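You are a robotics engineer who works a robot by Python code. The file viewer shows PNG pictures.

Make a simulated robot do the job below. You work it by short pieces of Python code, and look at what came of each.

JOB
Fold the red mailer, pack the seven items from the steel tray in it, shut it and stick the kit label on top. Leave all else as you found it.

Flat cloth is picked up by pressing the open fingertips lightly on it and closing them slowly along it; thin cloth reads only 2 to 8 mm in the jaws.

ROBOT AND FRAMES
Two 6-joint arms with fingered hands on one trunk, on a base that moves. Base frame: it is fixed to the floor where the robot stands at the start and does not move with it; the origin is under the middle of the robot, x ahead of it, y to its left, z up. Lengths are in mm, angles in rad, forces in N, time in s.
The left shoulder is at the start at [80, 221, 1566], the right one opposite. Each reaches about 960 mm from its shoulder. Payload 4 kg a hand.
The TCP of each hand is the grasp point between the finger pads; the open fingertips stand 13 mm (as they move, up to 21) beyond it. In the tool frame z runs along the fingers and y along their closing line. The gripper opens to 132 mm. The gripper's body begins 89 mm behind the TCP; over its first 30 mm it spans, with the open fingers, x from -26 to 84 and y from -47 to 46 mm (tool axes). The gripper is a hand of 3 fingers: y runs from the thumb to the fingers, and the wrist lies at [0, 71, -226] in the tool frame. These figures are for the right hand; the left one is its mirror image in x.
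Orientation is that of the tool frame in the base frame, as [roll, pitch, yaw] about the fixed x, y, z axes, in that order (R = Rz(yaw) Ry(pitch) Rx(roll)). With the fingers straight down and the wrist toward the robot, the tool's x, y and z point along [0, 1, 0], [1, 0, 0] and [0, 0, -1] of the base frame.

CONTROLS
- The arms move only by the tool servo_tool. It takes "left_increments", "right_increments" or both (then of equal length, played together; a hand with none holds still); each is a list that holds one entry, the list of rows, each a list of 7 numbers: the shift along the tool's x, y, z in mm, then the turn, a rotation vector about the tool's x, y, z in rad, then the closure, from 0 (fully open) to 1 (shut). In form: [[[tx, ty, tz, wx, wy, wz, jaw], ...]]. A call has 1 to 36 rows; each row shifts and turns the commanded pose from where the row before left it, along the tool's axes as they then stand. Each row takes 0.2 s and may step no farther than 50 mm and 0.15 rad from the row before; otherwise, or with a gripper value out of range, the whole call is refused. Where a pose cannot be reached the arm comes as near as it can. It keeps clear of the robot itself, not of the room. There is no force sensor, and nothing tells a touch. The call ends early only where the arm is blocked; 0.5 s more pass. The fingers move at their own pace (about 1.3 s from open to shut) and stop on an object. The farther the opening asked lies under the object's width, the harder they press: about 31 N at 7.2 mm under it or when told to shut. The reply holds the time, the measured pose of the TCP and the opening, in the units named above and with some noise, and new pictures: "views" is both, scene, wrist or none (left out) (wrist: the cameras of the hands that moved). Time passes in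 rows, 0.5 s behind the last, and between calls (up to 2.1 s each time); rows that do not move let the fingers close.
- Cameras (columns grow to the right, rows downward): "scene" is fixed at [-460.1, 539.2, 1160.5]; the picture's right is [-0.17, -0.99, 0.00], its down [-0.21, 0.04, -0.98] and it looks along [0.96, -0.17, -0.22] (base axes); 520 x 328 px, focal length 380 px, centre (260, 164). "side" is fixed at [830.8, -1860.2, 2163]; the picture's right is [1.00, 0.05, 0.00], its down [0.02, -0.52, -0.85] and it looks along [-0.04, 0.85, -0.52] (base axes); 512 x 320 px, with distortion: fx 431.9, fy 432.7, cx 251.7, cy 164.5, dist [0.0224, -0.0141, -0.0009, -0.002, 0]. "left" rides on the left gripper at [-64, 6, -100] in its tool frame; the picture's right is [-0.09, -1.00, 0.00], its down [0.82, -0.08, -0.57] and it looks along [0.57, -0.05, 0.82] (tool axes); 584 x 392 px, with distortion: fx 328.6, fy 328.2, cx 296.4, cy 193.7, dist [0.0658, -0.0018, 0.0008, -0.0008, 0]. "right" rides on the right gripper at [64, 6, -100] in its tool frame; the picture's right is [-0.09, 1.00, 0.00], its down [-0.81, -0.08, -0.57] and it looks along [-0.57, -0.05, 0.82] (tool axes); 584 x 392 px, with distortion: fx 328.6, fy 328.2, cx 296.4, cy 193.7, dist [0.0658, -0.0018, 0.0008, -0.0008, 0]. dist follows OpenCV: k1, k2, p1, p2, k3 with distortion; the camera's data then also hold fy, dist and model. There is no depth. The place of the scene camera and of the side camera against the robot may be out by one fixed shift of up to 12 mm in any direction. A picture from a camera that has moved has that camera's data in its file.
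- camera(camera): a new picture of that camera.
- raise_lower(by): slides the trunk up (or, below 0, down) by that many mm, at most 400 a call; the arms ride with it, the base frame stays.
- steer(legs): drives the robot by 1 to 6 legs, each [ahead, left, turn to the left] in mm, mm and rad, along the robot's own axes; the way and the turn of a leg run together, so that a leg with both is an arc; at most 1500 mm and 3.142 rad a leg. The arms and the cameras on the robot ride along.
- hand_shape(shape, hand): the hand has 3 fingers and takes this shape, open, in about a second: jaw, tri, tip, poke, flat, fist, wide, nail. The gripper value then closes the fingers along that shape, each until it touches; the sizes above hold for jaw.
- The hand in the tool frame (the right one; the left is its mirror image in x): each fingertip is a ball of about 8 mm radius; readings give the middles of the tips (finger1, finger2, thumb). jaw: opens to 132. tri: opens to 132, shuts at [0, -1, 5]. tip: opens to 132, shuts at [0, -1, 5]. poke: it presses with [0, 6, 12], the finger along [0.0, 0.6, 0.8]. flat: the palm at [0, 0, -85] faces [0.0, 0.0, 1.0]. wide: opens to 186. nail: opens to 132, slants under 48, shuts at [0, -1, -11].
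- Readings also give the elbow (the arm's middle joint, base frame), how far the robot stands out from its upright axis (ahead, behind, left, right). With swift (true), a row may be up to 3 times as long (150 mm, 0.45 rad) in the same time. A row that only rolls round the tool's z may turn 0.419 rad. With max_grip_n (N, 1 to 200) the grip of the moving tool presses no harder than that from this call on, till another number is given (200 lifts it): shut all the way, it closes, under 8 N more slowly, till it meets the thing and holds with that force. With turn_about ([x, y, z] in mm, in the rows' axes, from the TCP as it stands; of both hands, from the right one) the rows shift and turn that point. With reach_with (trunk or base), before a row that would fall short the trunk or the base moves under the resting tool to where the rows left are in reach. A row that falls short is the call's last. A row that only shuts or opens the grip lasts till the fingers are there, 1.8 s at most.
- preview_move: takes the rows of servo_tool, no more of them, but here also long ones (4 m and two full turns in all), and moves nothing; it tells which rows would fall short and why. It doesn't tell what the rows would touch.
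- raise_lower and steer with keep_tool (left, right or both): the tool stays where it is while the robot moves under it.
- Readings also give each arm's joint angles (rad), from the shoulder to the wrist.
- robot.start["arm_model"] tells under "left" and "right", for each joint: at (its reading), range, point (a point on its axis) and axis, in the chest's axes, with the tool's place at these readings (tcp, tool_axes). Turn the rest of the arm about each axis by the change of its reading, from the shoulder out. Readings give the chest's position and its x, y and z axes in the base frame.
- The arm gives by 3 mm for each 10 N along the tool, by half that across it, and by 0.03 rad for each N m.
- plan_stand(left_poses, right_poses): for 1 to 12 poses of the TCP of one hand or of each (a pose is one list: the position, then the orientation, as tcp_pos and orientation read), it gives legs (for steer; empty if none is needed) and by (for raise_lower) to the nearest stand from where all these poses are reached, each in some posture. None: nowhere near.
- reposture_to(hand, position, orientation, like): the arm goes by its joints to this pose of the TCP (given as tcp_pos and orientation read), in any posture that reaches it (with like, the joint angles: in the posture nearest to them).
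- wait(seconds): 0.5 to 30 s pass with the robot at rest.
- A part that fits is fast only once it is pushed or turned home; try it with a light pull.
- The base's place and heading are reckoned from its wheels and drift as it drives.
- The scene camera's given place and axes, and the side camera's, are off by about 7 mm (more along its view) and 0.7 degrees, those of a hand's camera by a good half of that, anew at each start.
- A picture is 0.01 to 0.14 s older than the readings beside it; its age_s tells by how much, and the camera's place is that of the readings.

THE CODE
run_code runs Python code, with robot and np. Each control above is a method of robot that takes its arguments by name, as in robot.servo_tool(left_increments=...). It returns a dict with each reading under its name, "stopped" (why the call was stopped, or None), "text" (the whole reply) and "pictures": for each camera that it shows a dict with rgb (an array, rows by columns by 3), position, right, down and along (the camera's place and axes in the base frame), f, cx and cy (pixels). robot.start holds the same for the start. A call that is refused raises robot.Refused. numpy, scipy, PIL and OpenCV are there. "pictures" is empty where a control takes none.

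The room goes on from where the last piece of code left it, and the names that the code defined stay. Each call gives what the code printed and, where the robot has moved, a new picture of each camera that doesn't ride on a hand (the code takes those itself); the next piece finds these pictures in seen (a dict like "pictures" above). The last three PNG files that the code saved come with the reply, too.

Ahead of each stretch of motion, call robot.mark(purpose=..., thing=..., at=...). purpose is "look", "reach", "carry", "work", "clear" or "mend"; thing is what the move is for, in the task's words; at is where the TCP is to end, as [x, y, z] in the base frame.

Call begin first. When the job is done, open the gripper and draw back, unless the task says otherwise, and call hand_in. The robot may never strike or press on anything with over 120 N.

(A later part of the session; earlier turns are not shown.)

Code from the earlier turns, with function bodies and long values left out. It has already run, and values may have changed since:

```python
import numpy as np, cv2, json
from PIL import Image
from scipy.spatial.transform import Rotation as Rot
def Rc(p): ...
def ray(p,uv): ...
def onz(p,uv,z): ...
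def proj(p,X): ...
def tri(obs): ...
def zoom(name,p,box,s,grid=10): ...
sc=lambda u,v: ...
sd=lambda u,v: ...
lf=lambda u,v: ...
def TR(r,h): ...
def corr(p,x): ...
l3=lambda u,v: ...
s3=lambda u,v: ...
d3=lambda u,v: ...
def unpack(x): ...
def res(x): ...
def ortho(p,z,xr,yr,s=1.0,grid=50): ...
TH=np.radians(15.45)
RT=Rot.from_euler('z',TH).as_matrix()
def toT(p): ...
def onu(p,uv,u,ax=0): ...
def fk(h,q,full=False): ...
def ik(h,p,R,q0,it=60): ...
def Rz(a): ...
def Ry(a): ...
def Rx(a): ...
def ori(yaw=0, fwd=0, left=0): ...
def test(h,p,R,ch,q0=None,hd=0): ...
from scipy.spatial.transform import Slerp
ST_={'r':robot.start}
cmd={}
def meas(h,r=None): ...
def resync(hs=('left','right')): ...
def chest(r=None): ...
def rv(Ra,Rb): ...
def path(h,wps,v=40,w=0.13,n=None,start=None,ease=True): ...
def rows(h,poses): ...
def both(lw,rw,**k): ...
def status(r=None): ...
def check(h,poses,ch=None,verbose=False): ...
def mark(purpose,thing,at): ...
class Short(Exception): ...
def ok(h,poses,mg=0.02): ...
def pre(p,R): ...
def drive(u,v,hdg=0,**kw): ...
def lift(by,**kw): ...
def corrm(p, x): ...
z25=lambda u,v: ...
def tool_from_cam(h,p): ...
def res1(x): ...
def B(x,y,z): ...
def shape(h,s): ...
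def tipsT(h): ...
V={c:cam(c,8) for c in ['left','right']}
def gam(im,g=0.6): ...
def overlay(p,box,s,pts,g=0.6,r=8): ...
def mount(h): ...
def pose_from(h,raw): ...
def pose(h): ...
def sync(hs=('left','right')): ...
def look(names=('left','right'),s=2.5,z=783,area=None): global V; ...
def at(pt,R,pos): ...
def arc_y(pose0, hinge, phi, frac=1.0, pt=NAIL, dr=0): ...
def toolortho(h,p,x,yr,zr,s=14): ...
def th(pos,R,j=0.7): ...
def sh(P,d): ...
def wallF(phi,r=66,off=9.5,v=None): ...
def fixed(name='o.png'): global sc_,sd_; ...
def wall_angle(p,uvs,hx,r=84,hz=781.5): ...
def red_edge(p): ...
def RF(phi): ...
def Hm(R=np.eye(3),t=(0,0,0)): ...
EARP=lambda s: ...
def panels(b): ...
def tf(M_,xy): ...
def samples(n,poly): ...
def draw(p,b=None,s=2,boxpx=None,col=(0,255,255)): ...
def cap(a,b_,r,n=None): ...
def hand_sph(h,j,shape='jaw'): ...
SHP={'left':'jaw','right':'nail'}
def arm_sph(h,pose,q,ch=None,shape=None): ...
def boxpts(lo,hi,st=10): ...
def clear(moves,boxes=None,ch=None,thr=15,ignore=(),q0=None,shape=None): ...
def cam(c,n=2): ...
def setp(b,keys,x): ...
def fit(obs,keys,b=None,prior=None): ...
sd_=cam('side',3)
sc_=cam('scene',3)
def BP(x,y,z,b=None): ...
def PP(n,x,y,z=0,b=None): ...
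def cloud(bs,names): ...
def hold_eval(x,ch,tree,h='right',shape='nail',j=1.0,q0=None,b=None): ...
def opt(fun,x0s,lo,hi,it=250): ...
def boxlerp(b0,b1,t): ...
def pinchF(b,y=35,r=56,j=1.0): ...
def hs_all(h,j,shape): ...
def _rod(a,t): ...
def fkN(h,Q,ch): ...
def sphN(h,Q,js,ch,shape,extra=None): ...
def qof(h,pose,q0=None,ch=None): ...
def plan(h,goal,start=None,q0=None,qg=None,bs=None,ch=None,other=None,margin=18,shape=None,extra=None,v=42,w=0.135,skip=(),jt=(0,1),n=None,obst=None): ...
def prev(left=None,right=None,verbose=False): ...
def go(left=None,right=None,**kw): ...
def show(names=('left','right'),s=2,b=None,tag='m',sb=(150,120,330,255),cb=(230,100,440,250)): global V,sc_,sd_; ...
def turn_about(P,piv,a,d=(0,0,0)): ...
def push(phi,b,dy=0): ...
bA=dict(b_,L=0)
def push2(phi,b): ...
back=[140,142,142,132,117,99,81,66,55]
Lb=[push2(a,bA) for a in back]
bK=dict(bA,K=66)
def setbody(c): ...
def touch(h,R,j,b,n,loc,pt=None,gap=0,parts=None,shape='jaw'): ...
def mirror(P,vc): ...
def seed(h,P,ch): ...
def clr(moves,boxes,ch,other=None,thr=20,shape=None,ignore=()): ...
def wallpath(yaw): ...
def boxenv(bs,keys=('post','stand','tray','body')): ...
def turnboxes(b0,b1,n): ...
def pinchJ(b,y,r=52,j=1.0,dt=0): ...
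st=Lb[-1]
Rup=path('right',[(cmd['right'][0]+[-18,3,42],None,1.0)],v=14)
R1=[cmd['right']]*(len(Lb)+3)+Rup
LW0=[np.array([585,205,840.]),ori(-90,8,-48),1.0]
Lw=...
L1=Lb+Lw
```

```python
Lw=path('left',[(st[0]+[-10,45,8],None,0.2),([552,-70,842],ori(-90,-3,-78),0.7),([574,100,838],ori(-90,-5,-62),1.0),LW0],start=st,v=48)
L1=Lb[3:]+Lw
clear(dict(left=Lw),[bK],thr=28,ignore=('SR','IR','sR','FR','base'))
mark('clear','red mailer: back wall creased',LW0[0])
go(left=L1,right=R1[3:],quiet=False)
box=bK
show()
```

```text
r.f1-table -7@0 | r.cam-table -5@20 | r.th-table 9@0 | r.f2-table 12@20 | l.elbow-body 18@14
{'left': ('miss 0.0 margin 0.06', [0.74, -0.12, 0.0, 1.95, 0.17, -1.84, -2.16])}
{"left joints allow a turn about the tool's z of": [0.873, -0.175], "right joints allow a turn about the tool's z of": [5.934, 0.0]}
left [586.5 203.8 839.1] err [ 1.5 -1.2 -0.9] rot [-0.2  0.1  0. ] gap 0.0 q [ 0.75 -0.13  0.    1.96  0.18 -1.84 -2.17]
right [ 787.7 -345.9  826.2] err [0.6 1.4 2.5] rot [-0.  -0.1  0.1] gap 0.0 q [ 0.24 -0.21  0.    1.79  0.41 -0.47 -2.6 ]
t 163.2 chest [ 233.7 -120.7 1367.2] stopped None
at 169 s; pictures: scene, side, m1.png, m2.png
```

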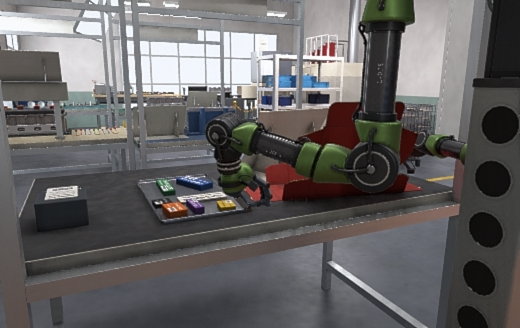

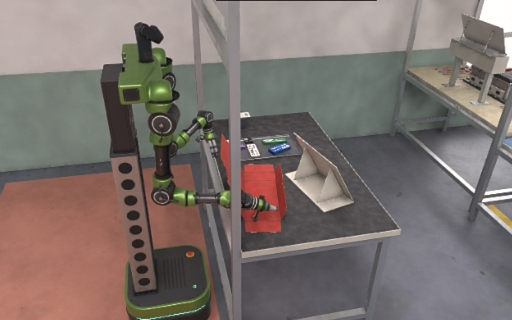

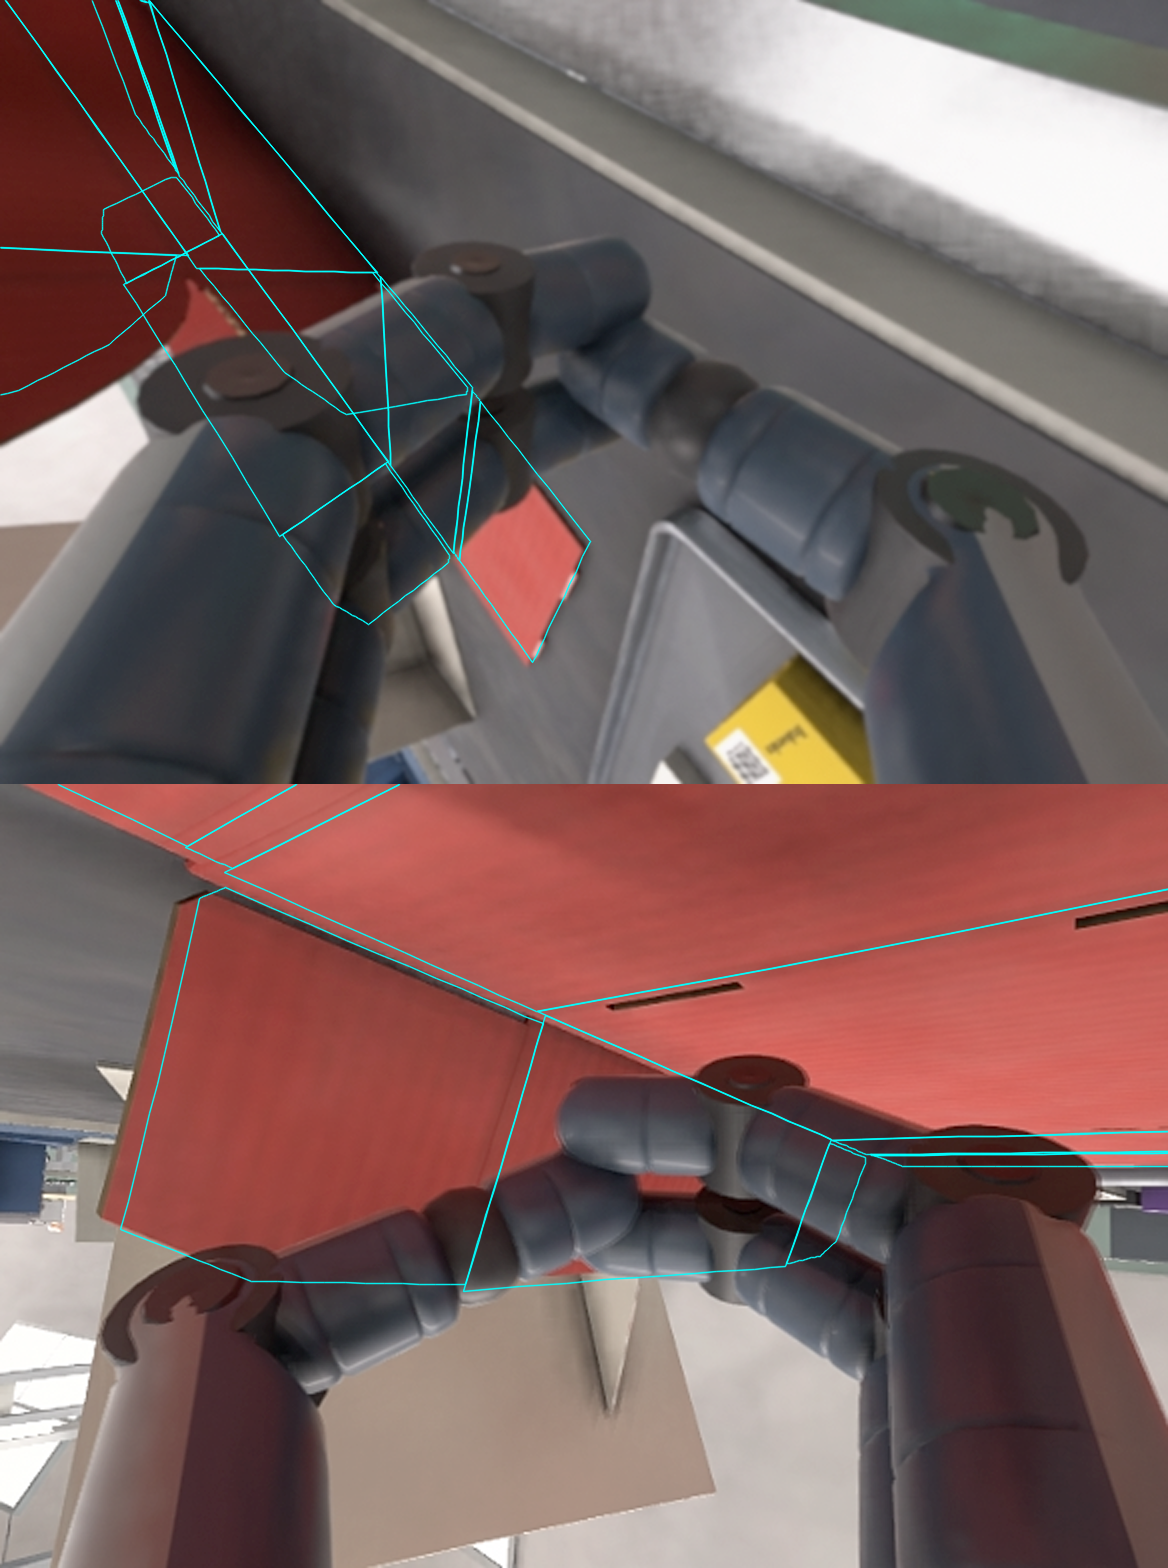

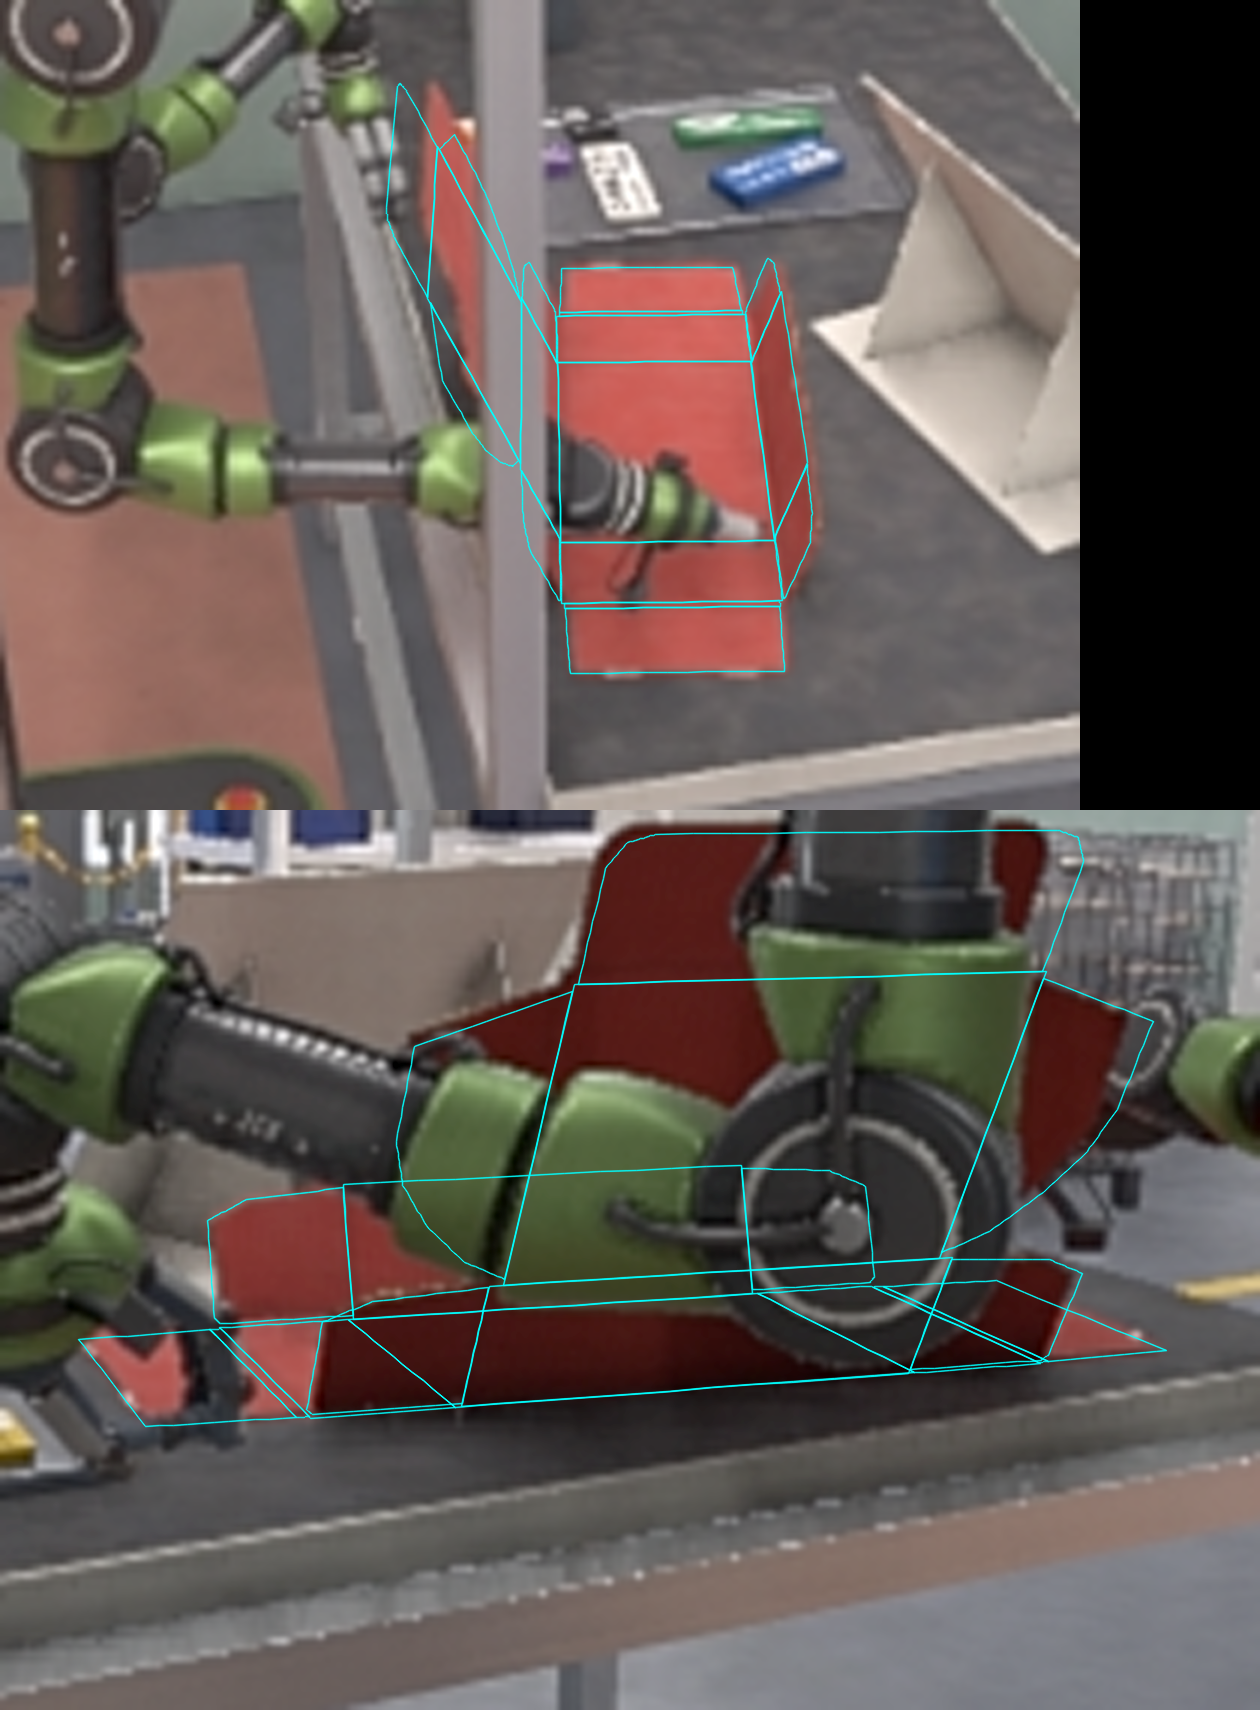

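```python
o=lambda pts:[(x,y-784) for x,y in pts]
sFR=np.sign(panels(box)['FR'][1][:,1].mean())
obs=[(V['right'],2,'base',[(67,-132.8,1)],o([(610,1008)])),(V['right'],2,'base',[(31,-132.8,1)],o([(741,986)])),(V['right'],2,'base',[(-31,-132.8,1)],o([(1077,924)])),
 (V['right'],2,'FR',[(88.5,6*sFR,1),(88.5,66*sFR,1)],o([(170,950),(125,1160)])),(V['right'],2,'FR',[(88.5,66*sFR,1)],o([(112,1220)])),
 (V['left'],2,'IL',[(82,86.5,1)],[(590,540)]),(V['left'],2,'IL',[(82,-86.5,1)],[(532,662)]),
 (sc_,(6,230,100),'T',[(79,-100,0),(79,100,0)],[(650,822-810),(990,819-810)]),(sd_,(6,150,120),'T',[(77,-112,0)],[(432,82)])]
bn=fit(obs,['u','v','a','F','K'])
Image.fromarray(np.vstack([draw(V[c],bn,2) for c in ('left','right')])).save('m1.png')
```

```text
{'u': 781.4, 'v': -168.2, 'a': -10.3, 'F': 69.5, 'K': 69.3} rms px 0.95
at 169 s; pictures: m1.png
```

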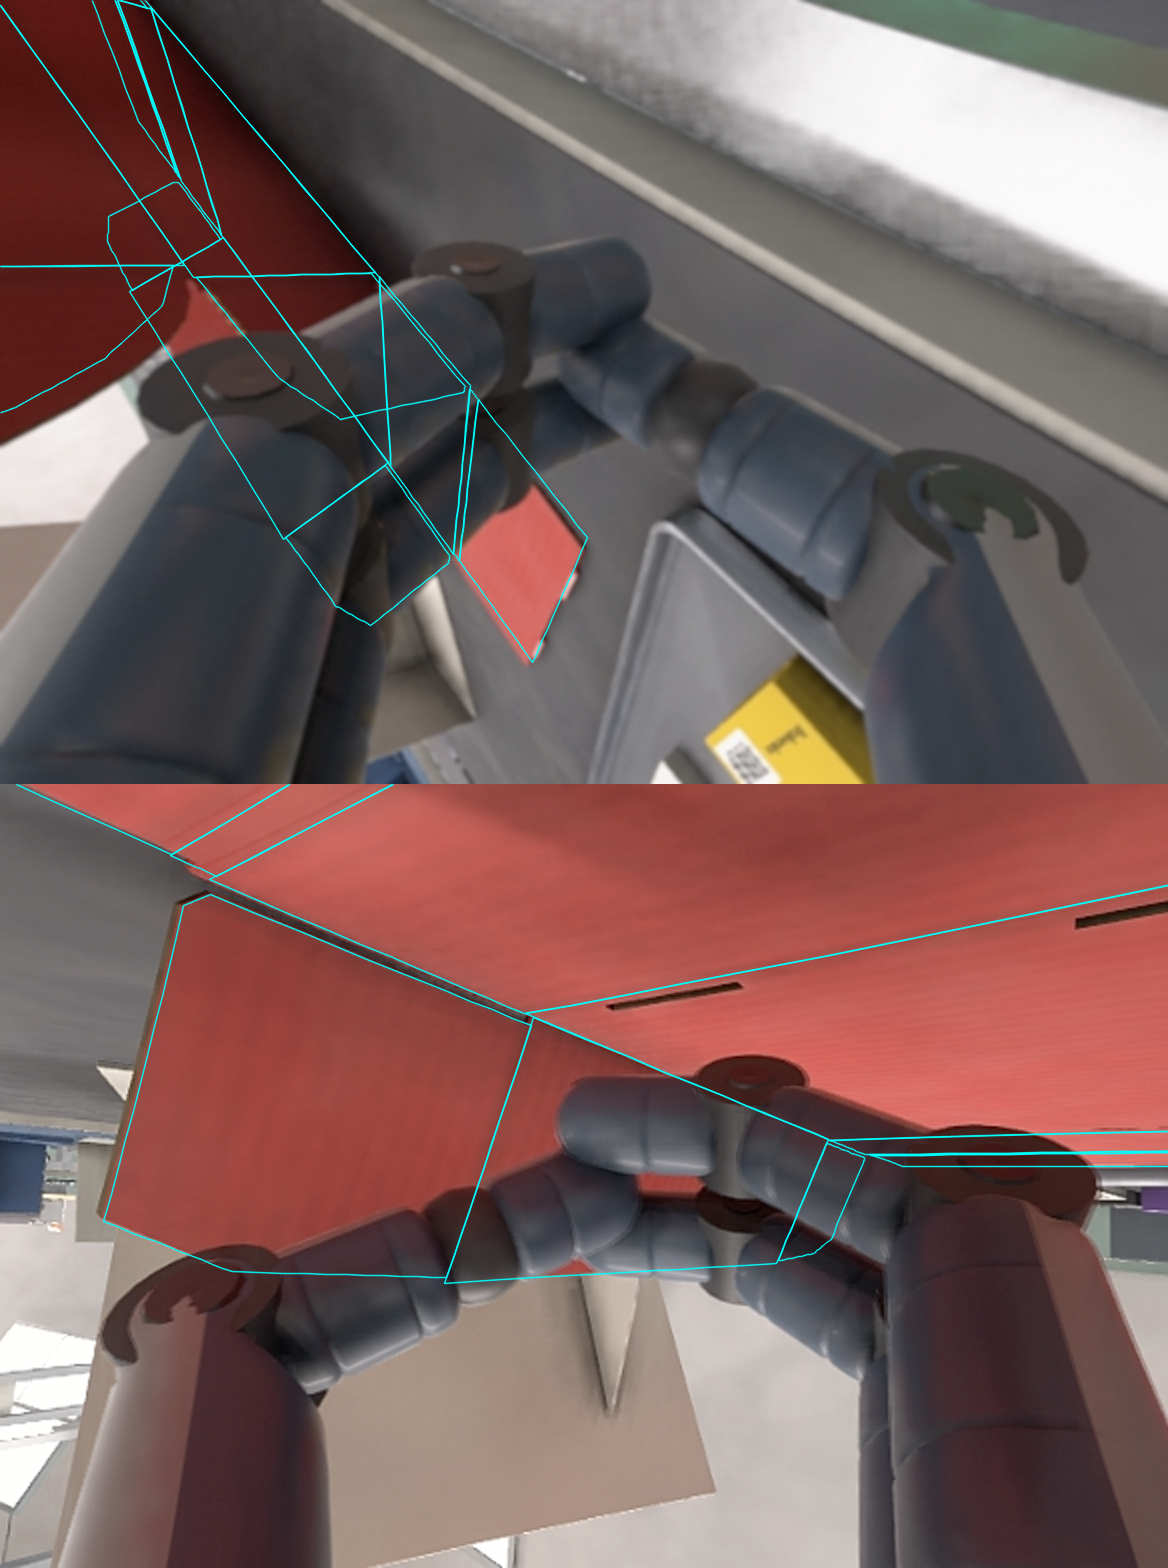

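```python
box=dict(bn,F=71); bK=box
YP=-88
Pab=pinchJ(box,YP,112,1.0,6); 
ch=(chest()[0]+[0,0,58],np.eye(3))
st=[cmd['right'][0]+[0,0,58],cmd['right'][1],1.0]
mid=Rot.from_matrix([st[1],Pab[1]]).mean().as_matrix()
Rw=[((st[0]+Pab[0])/2+[0,-8,14],mid,1.0),Pab]
Rp=path('right',Rw,start=st); print(len(Rp),Pab[0])
clr(dict(right=Rp+[pinchJ(box,YP,112,0,6),pinchJ(box,YP,52,0.6,6),pinchJ(box,YP,52,1,6)]),[box],ch,dict(left=[cmd['left'][0]+[0,0,58],cmd['left'][1],1.]),thr=35)
```

```text
11 [ 893.41 -278.04  889.69]
r.f2tip-F 0@13 | r.thtip-F 0@13 | r.f1tip-F 1@13 | r.f1-F 9@13 | r.f2-F 9@13 | r.th-F 12@13 | r.elbow-T 12@8 | r.fore-DR 27@5 | r.f1tip-FR 29@13 | r.thtip-FR 29@6 | r.f1-FR 31@13 | r.th-table 33@12
{'right': ('miss 0.0 margin 0.16', [-0.1, 0.69, 0.0, 0.71, -0.08, -1.15, -2.82]), 'left': ('miss 0.0 margin 0.17', [0.74, -0.13, 0.0, 1.96, 0.17, -1.84, -2.17])}
at 169 s; pictures: none, as the robot has not moved
```

```python
YP=-95
Pab=pinchJ(box,YP,110,1.0,7)
mid=Slerp([0,1],Rot.from_matrix([st[1],Pab[1]]))(0.6).as_matrix()
Rw=[([866,-325,900],mid,1.0),Pab]
clr(dict(right=path('right',Rw,start=st)+[pinchJ(box,YP,110,0,7),pinchJ(box,YP,52,0.6,7),pinchJ(box,YP,52,1,7)]),[box],ch,dict(left=[cmd['left'][0]+[0,0,58],cmd['left'][1],1.]),thr=35)
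mark('reach','red mailer: front wall, to turn the box round',pinchJ(box,YP,52,1,7)[0])
lift(58)
Rp=path('right',Rw)
clear(dict(right=Rp),thr=30)
go(right=Rp,quiet=False)
shape('right','jaw'); SHP['right']='jaw'
show(names=('right',))
```

```text
r.thtip-F 0@13 | r.f1tip-F 1@13 | r.f2tip-F 1@13 | r.f2-F 8@13 | r.f1-F 9@13 | r.th-F 12@13 | r.elbow-T 17@8 | r.f1tip-FR 22@13 | r.f1-FR 24@13 | r.thtip-FR 26@6 | r.fore-DR 31@4 | r.th-table 32@12
{'right': ('miss 0.0 margin 0.15', [-0.09, 0.7, 0.0, 0.69, -0.07, -1.16, -2.84]), 'left': ('miss 0.0 margin 0.17', [0.74, -0.13, 0.0, 1.96, 0.17, -1.84, -2.17])}
left [586.5 204.7 898.4] err [0. 0. 0.] rot [0. 0. 0.] gap 0.0 q [ 0.75 -0.13  0.    1.96  0.18 -1.84 -2.17]
right [ 786.4 -347.6  883. ] err [0. 0. 0.] rot [0. 0. 0.] gap 0.0 q [ 0.24 -0.21  0.    1.8   0.41 -0.47 -2.6 ]
t 171.5 chest [ 233.1 -121.1 1424.1] stopped None
r.elbow-T 17@8
{'right': ('miss 0.0 margin 0.15', [-0.08, 0.74, 0.0, 0.79, -0.07, -1.29, -2.85])}
{"right joints allow a turn about the tool's z of": [0.698, 0.0]}
left [586.3 204.8 898.8] err [-0.3  0.1  0.4] rot [ 0.  -0.1  0.1] gap 0.0 q [ 0.76 -0.13  0.    1.97  0.18 -1.85 -2.17]
right [ 890.9 -284.   887.8] err [-0.7  0.8  0. ] rot [-0.   0.2  0.1] gap 0.0 q [-0.09  0.72  0.    0.83 -0.07 -1.32 -2.85]
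t 175.6 chest [ 235.  -121.5 1423.8] stopped None
jaw [[12.3, 67.4, 6.3], [-12.0, 68.0, 6.4], [-0.1, -72.6, 5.1]] 128.3
at 177 s; pictures: scene, side, m1.png, m2.png
```

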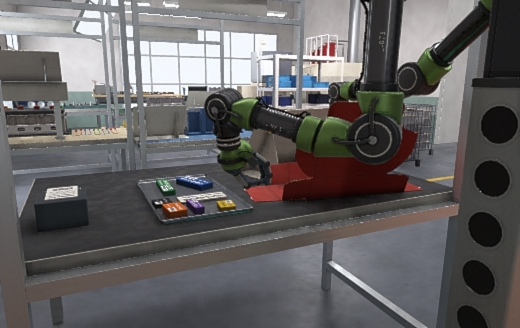

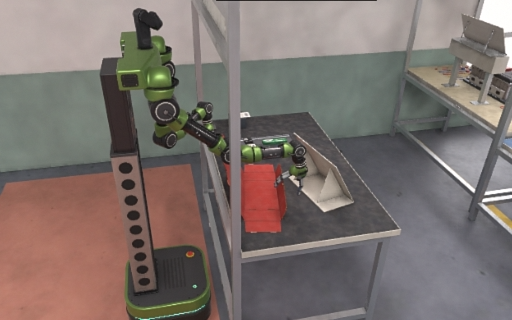

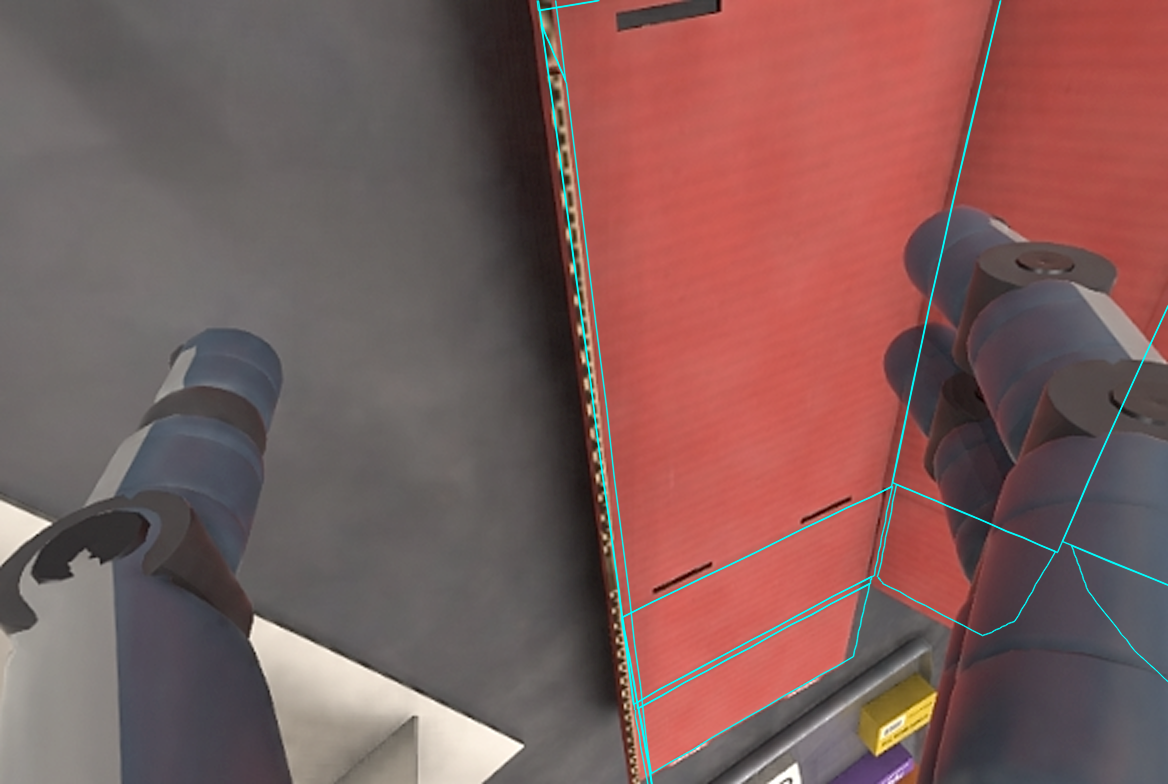

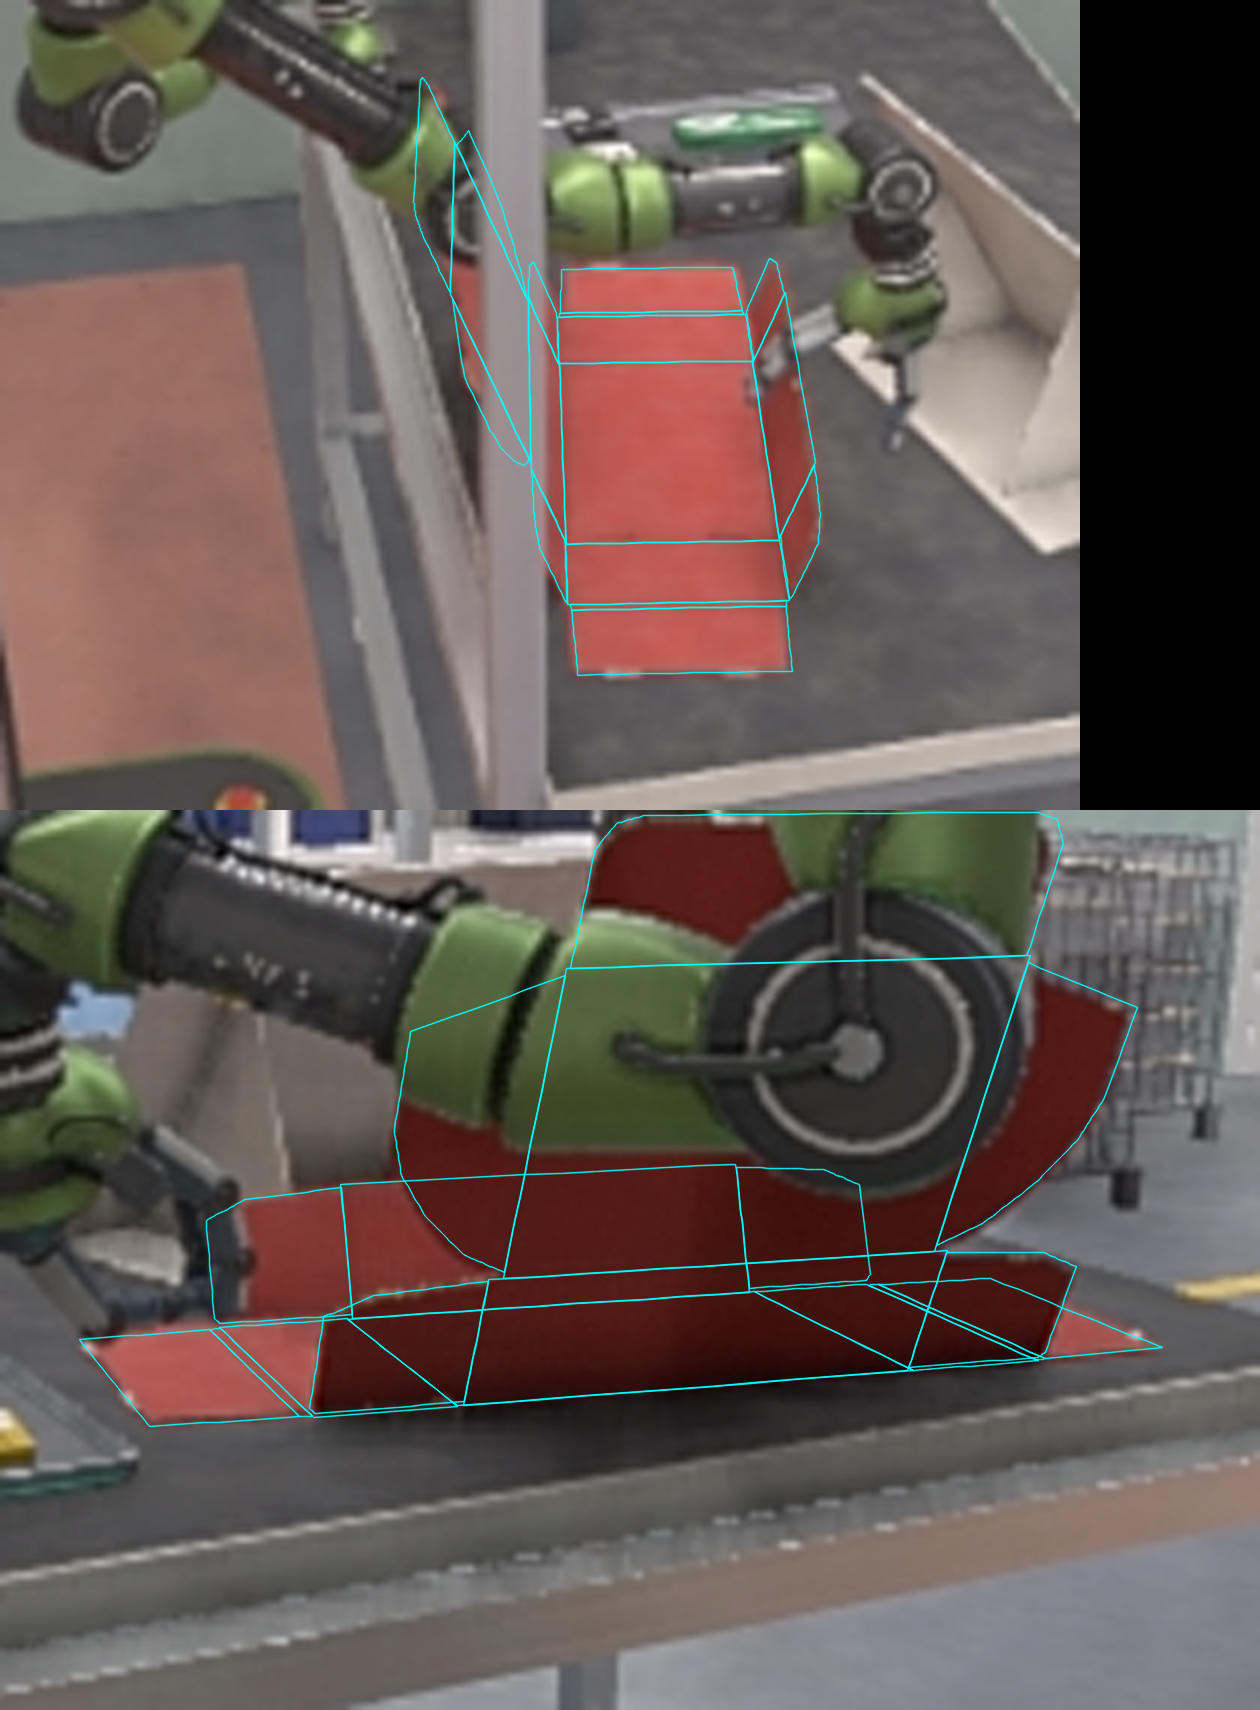

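```python
Pp=pinchJ(box,YP,56,0.75,7)
Rp=path('right',[Pp],v=20)+[[Pp[0],Pp[1],1.0]]
go(right=Rp,quiet=False,max_grip_n=200)
print(ST_['r']['right_fingertips'], ST_['r']['robot x, y, heading'])
x,y,t=ST_['r']['robot x, y, heading']; rc=RT.T@np.array([x,y,0]); print(rc,np.degrees(t-TH))
show(names=('right',))
```

```text
{"right joints allow a turn about the tool's z of": [0.524, 0.0]}
left [586.3 204.8 898.7] err [-0.2  0.1  0.3] rot [-0.1 -0.1  0.1] gap 0.0 q [ 0.75 -0.13  0.    1.96  0.18 -1.85 -2.17]
right [ 876.7 -280.9  835.3] err [ 2.4  0.8 -1.4] rot [-0.   0.2  0.1] gap 0.6 q [-0.09  0.69  0.    0.73 -0.07 -1.19 -2.84]
t 180.5 chest [ 234.9 -121.6 1423.8] stopped None
[[11.9, 6.7, 5.9], [-11.4, 6.5, 5.0], [-0.5, -5.6, 3.4]] [256.8, -54.8, 0.265]
[ 232.92 -121.23    0.  ] -0.26661842903318317
at 180 s; pictures: scene, side, m1.png, m2.png
```

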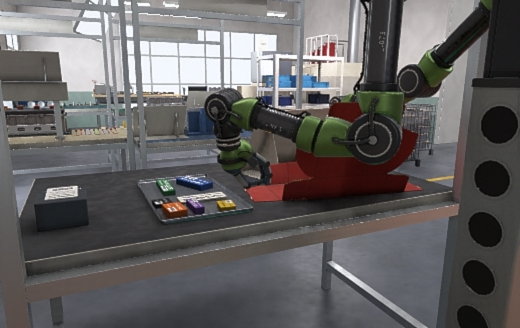

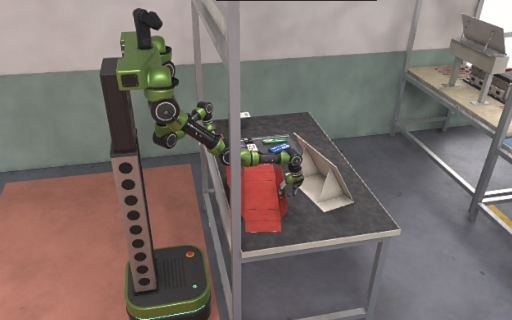

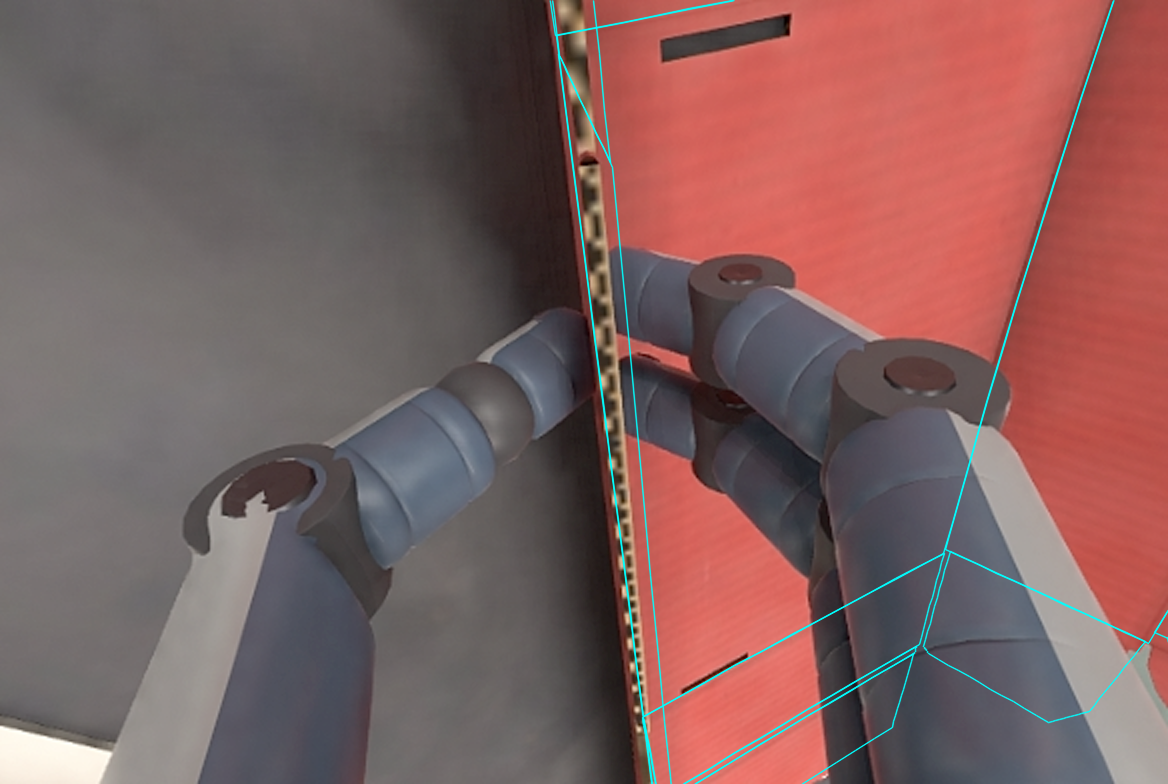

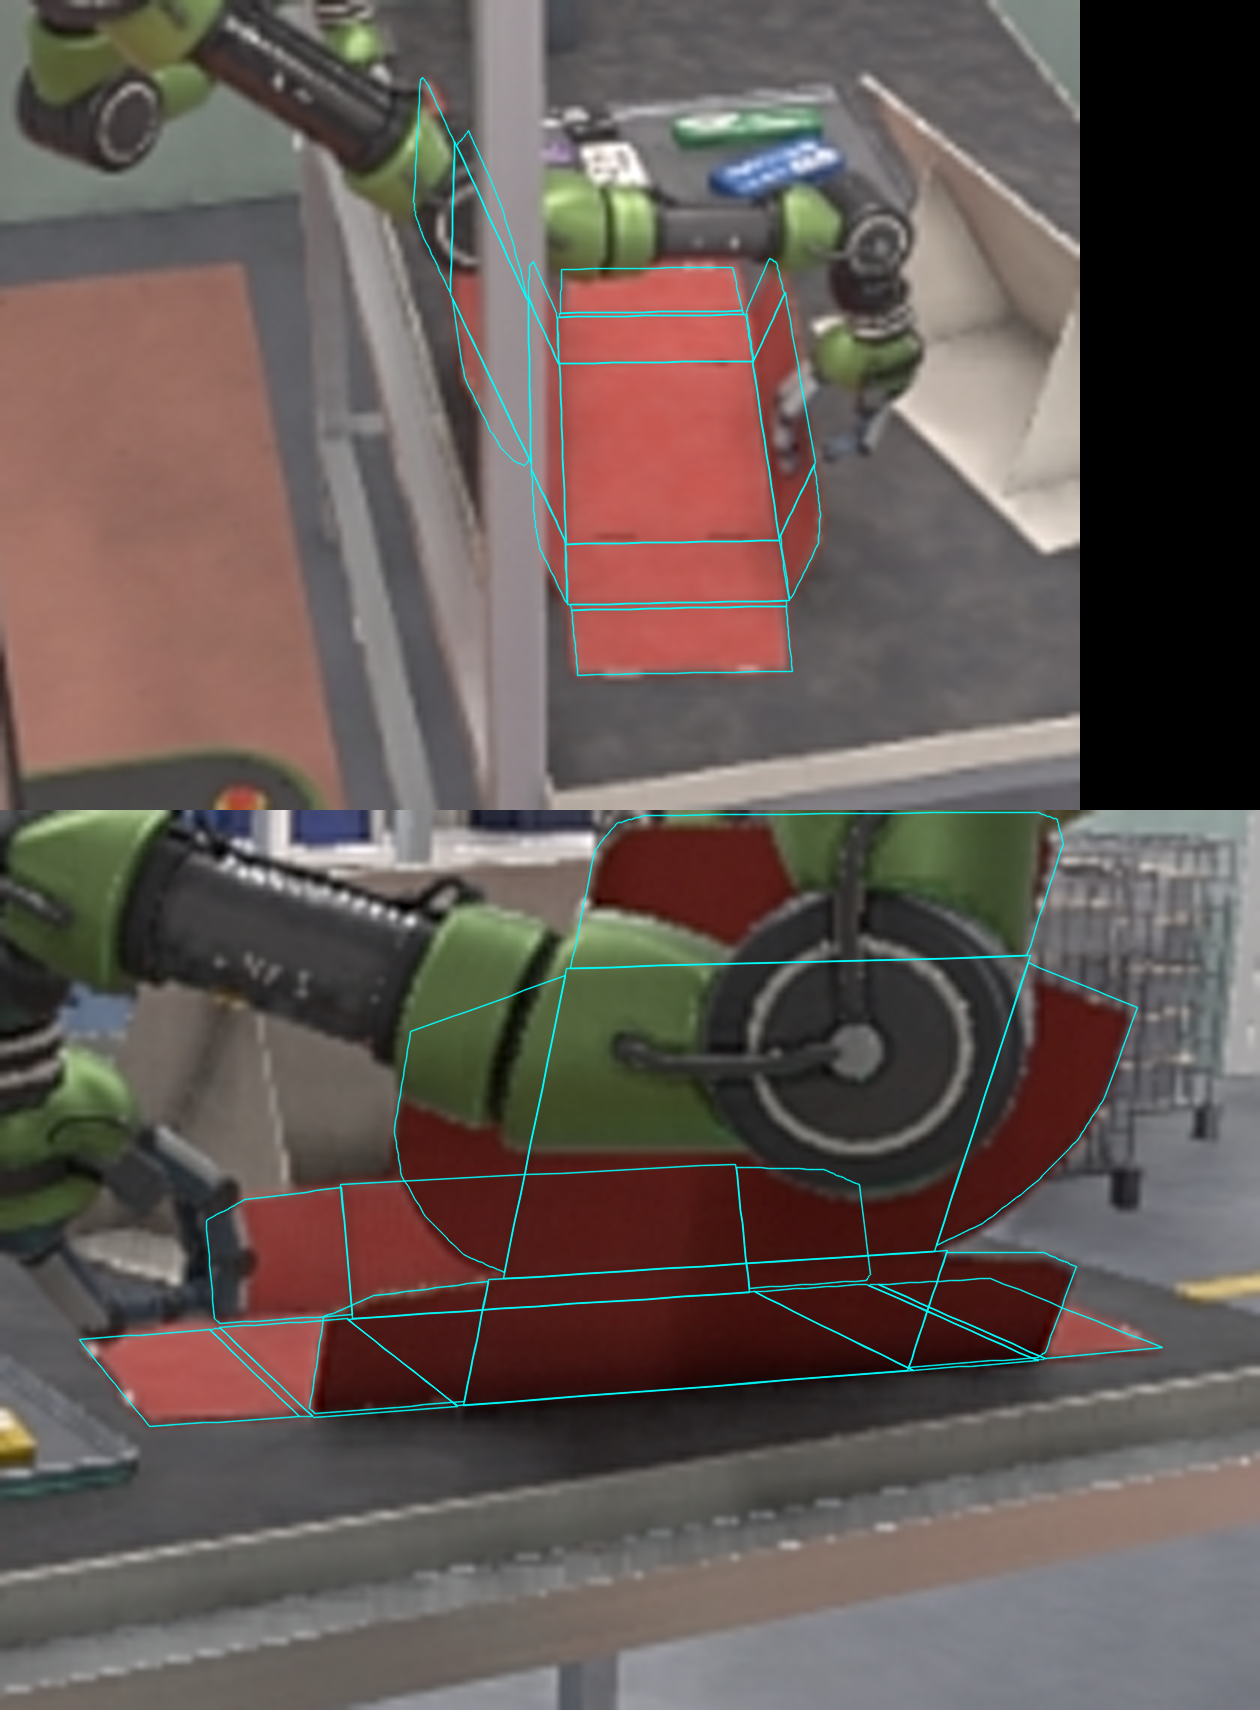

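```python
mark('carry','red mailer: draw it back and turn it so the lid stands at the far side',cmd['right'][0]+[-96,-12,3])
go(right=[[cmd['right'][0]+[0,0,3],cmd['right'][1],1.0]],quiet=True)
p0=meas('right')[0]
drive(137,-135,0)
d=meas('right')[0]-p0; print(d)
box=dict(box,c=box['c']+[d[0],d[1],0]); setbody(chest()[0])
show(names=('right','left'))
```

```text
{"right joints allow a turn about the tool's z of": [0.524, 0.0]}
left [491.9 190.4 896.2] err [0. 0. 0.] rot [0. 0. 0.] gap 0.0 q [ 0.75 -0.13  0.    1.96  0.18 -1.85 -2.17]
right [ 783.1 -292.8  839.1] err [0. 0. 0.] rot [0. 0. 0.] gap 0.9 q [-0.09  0.69  0.    0.75 -0.07 -1.2  -2.84]
t 183.1 chest [ 140.3 -135.1 1423.4] stopped None
[-93.51 -12.13   0.8 ]
at 183 s; pictures: scene, side, m1.png, m2.png
```

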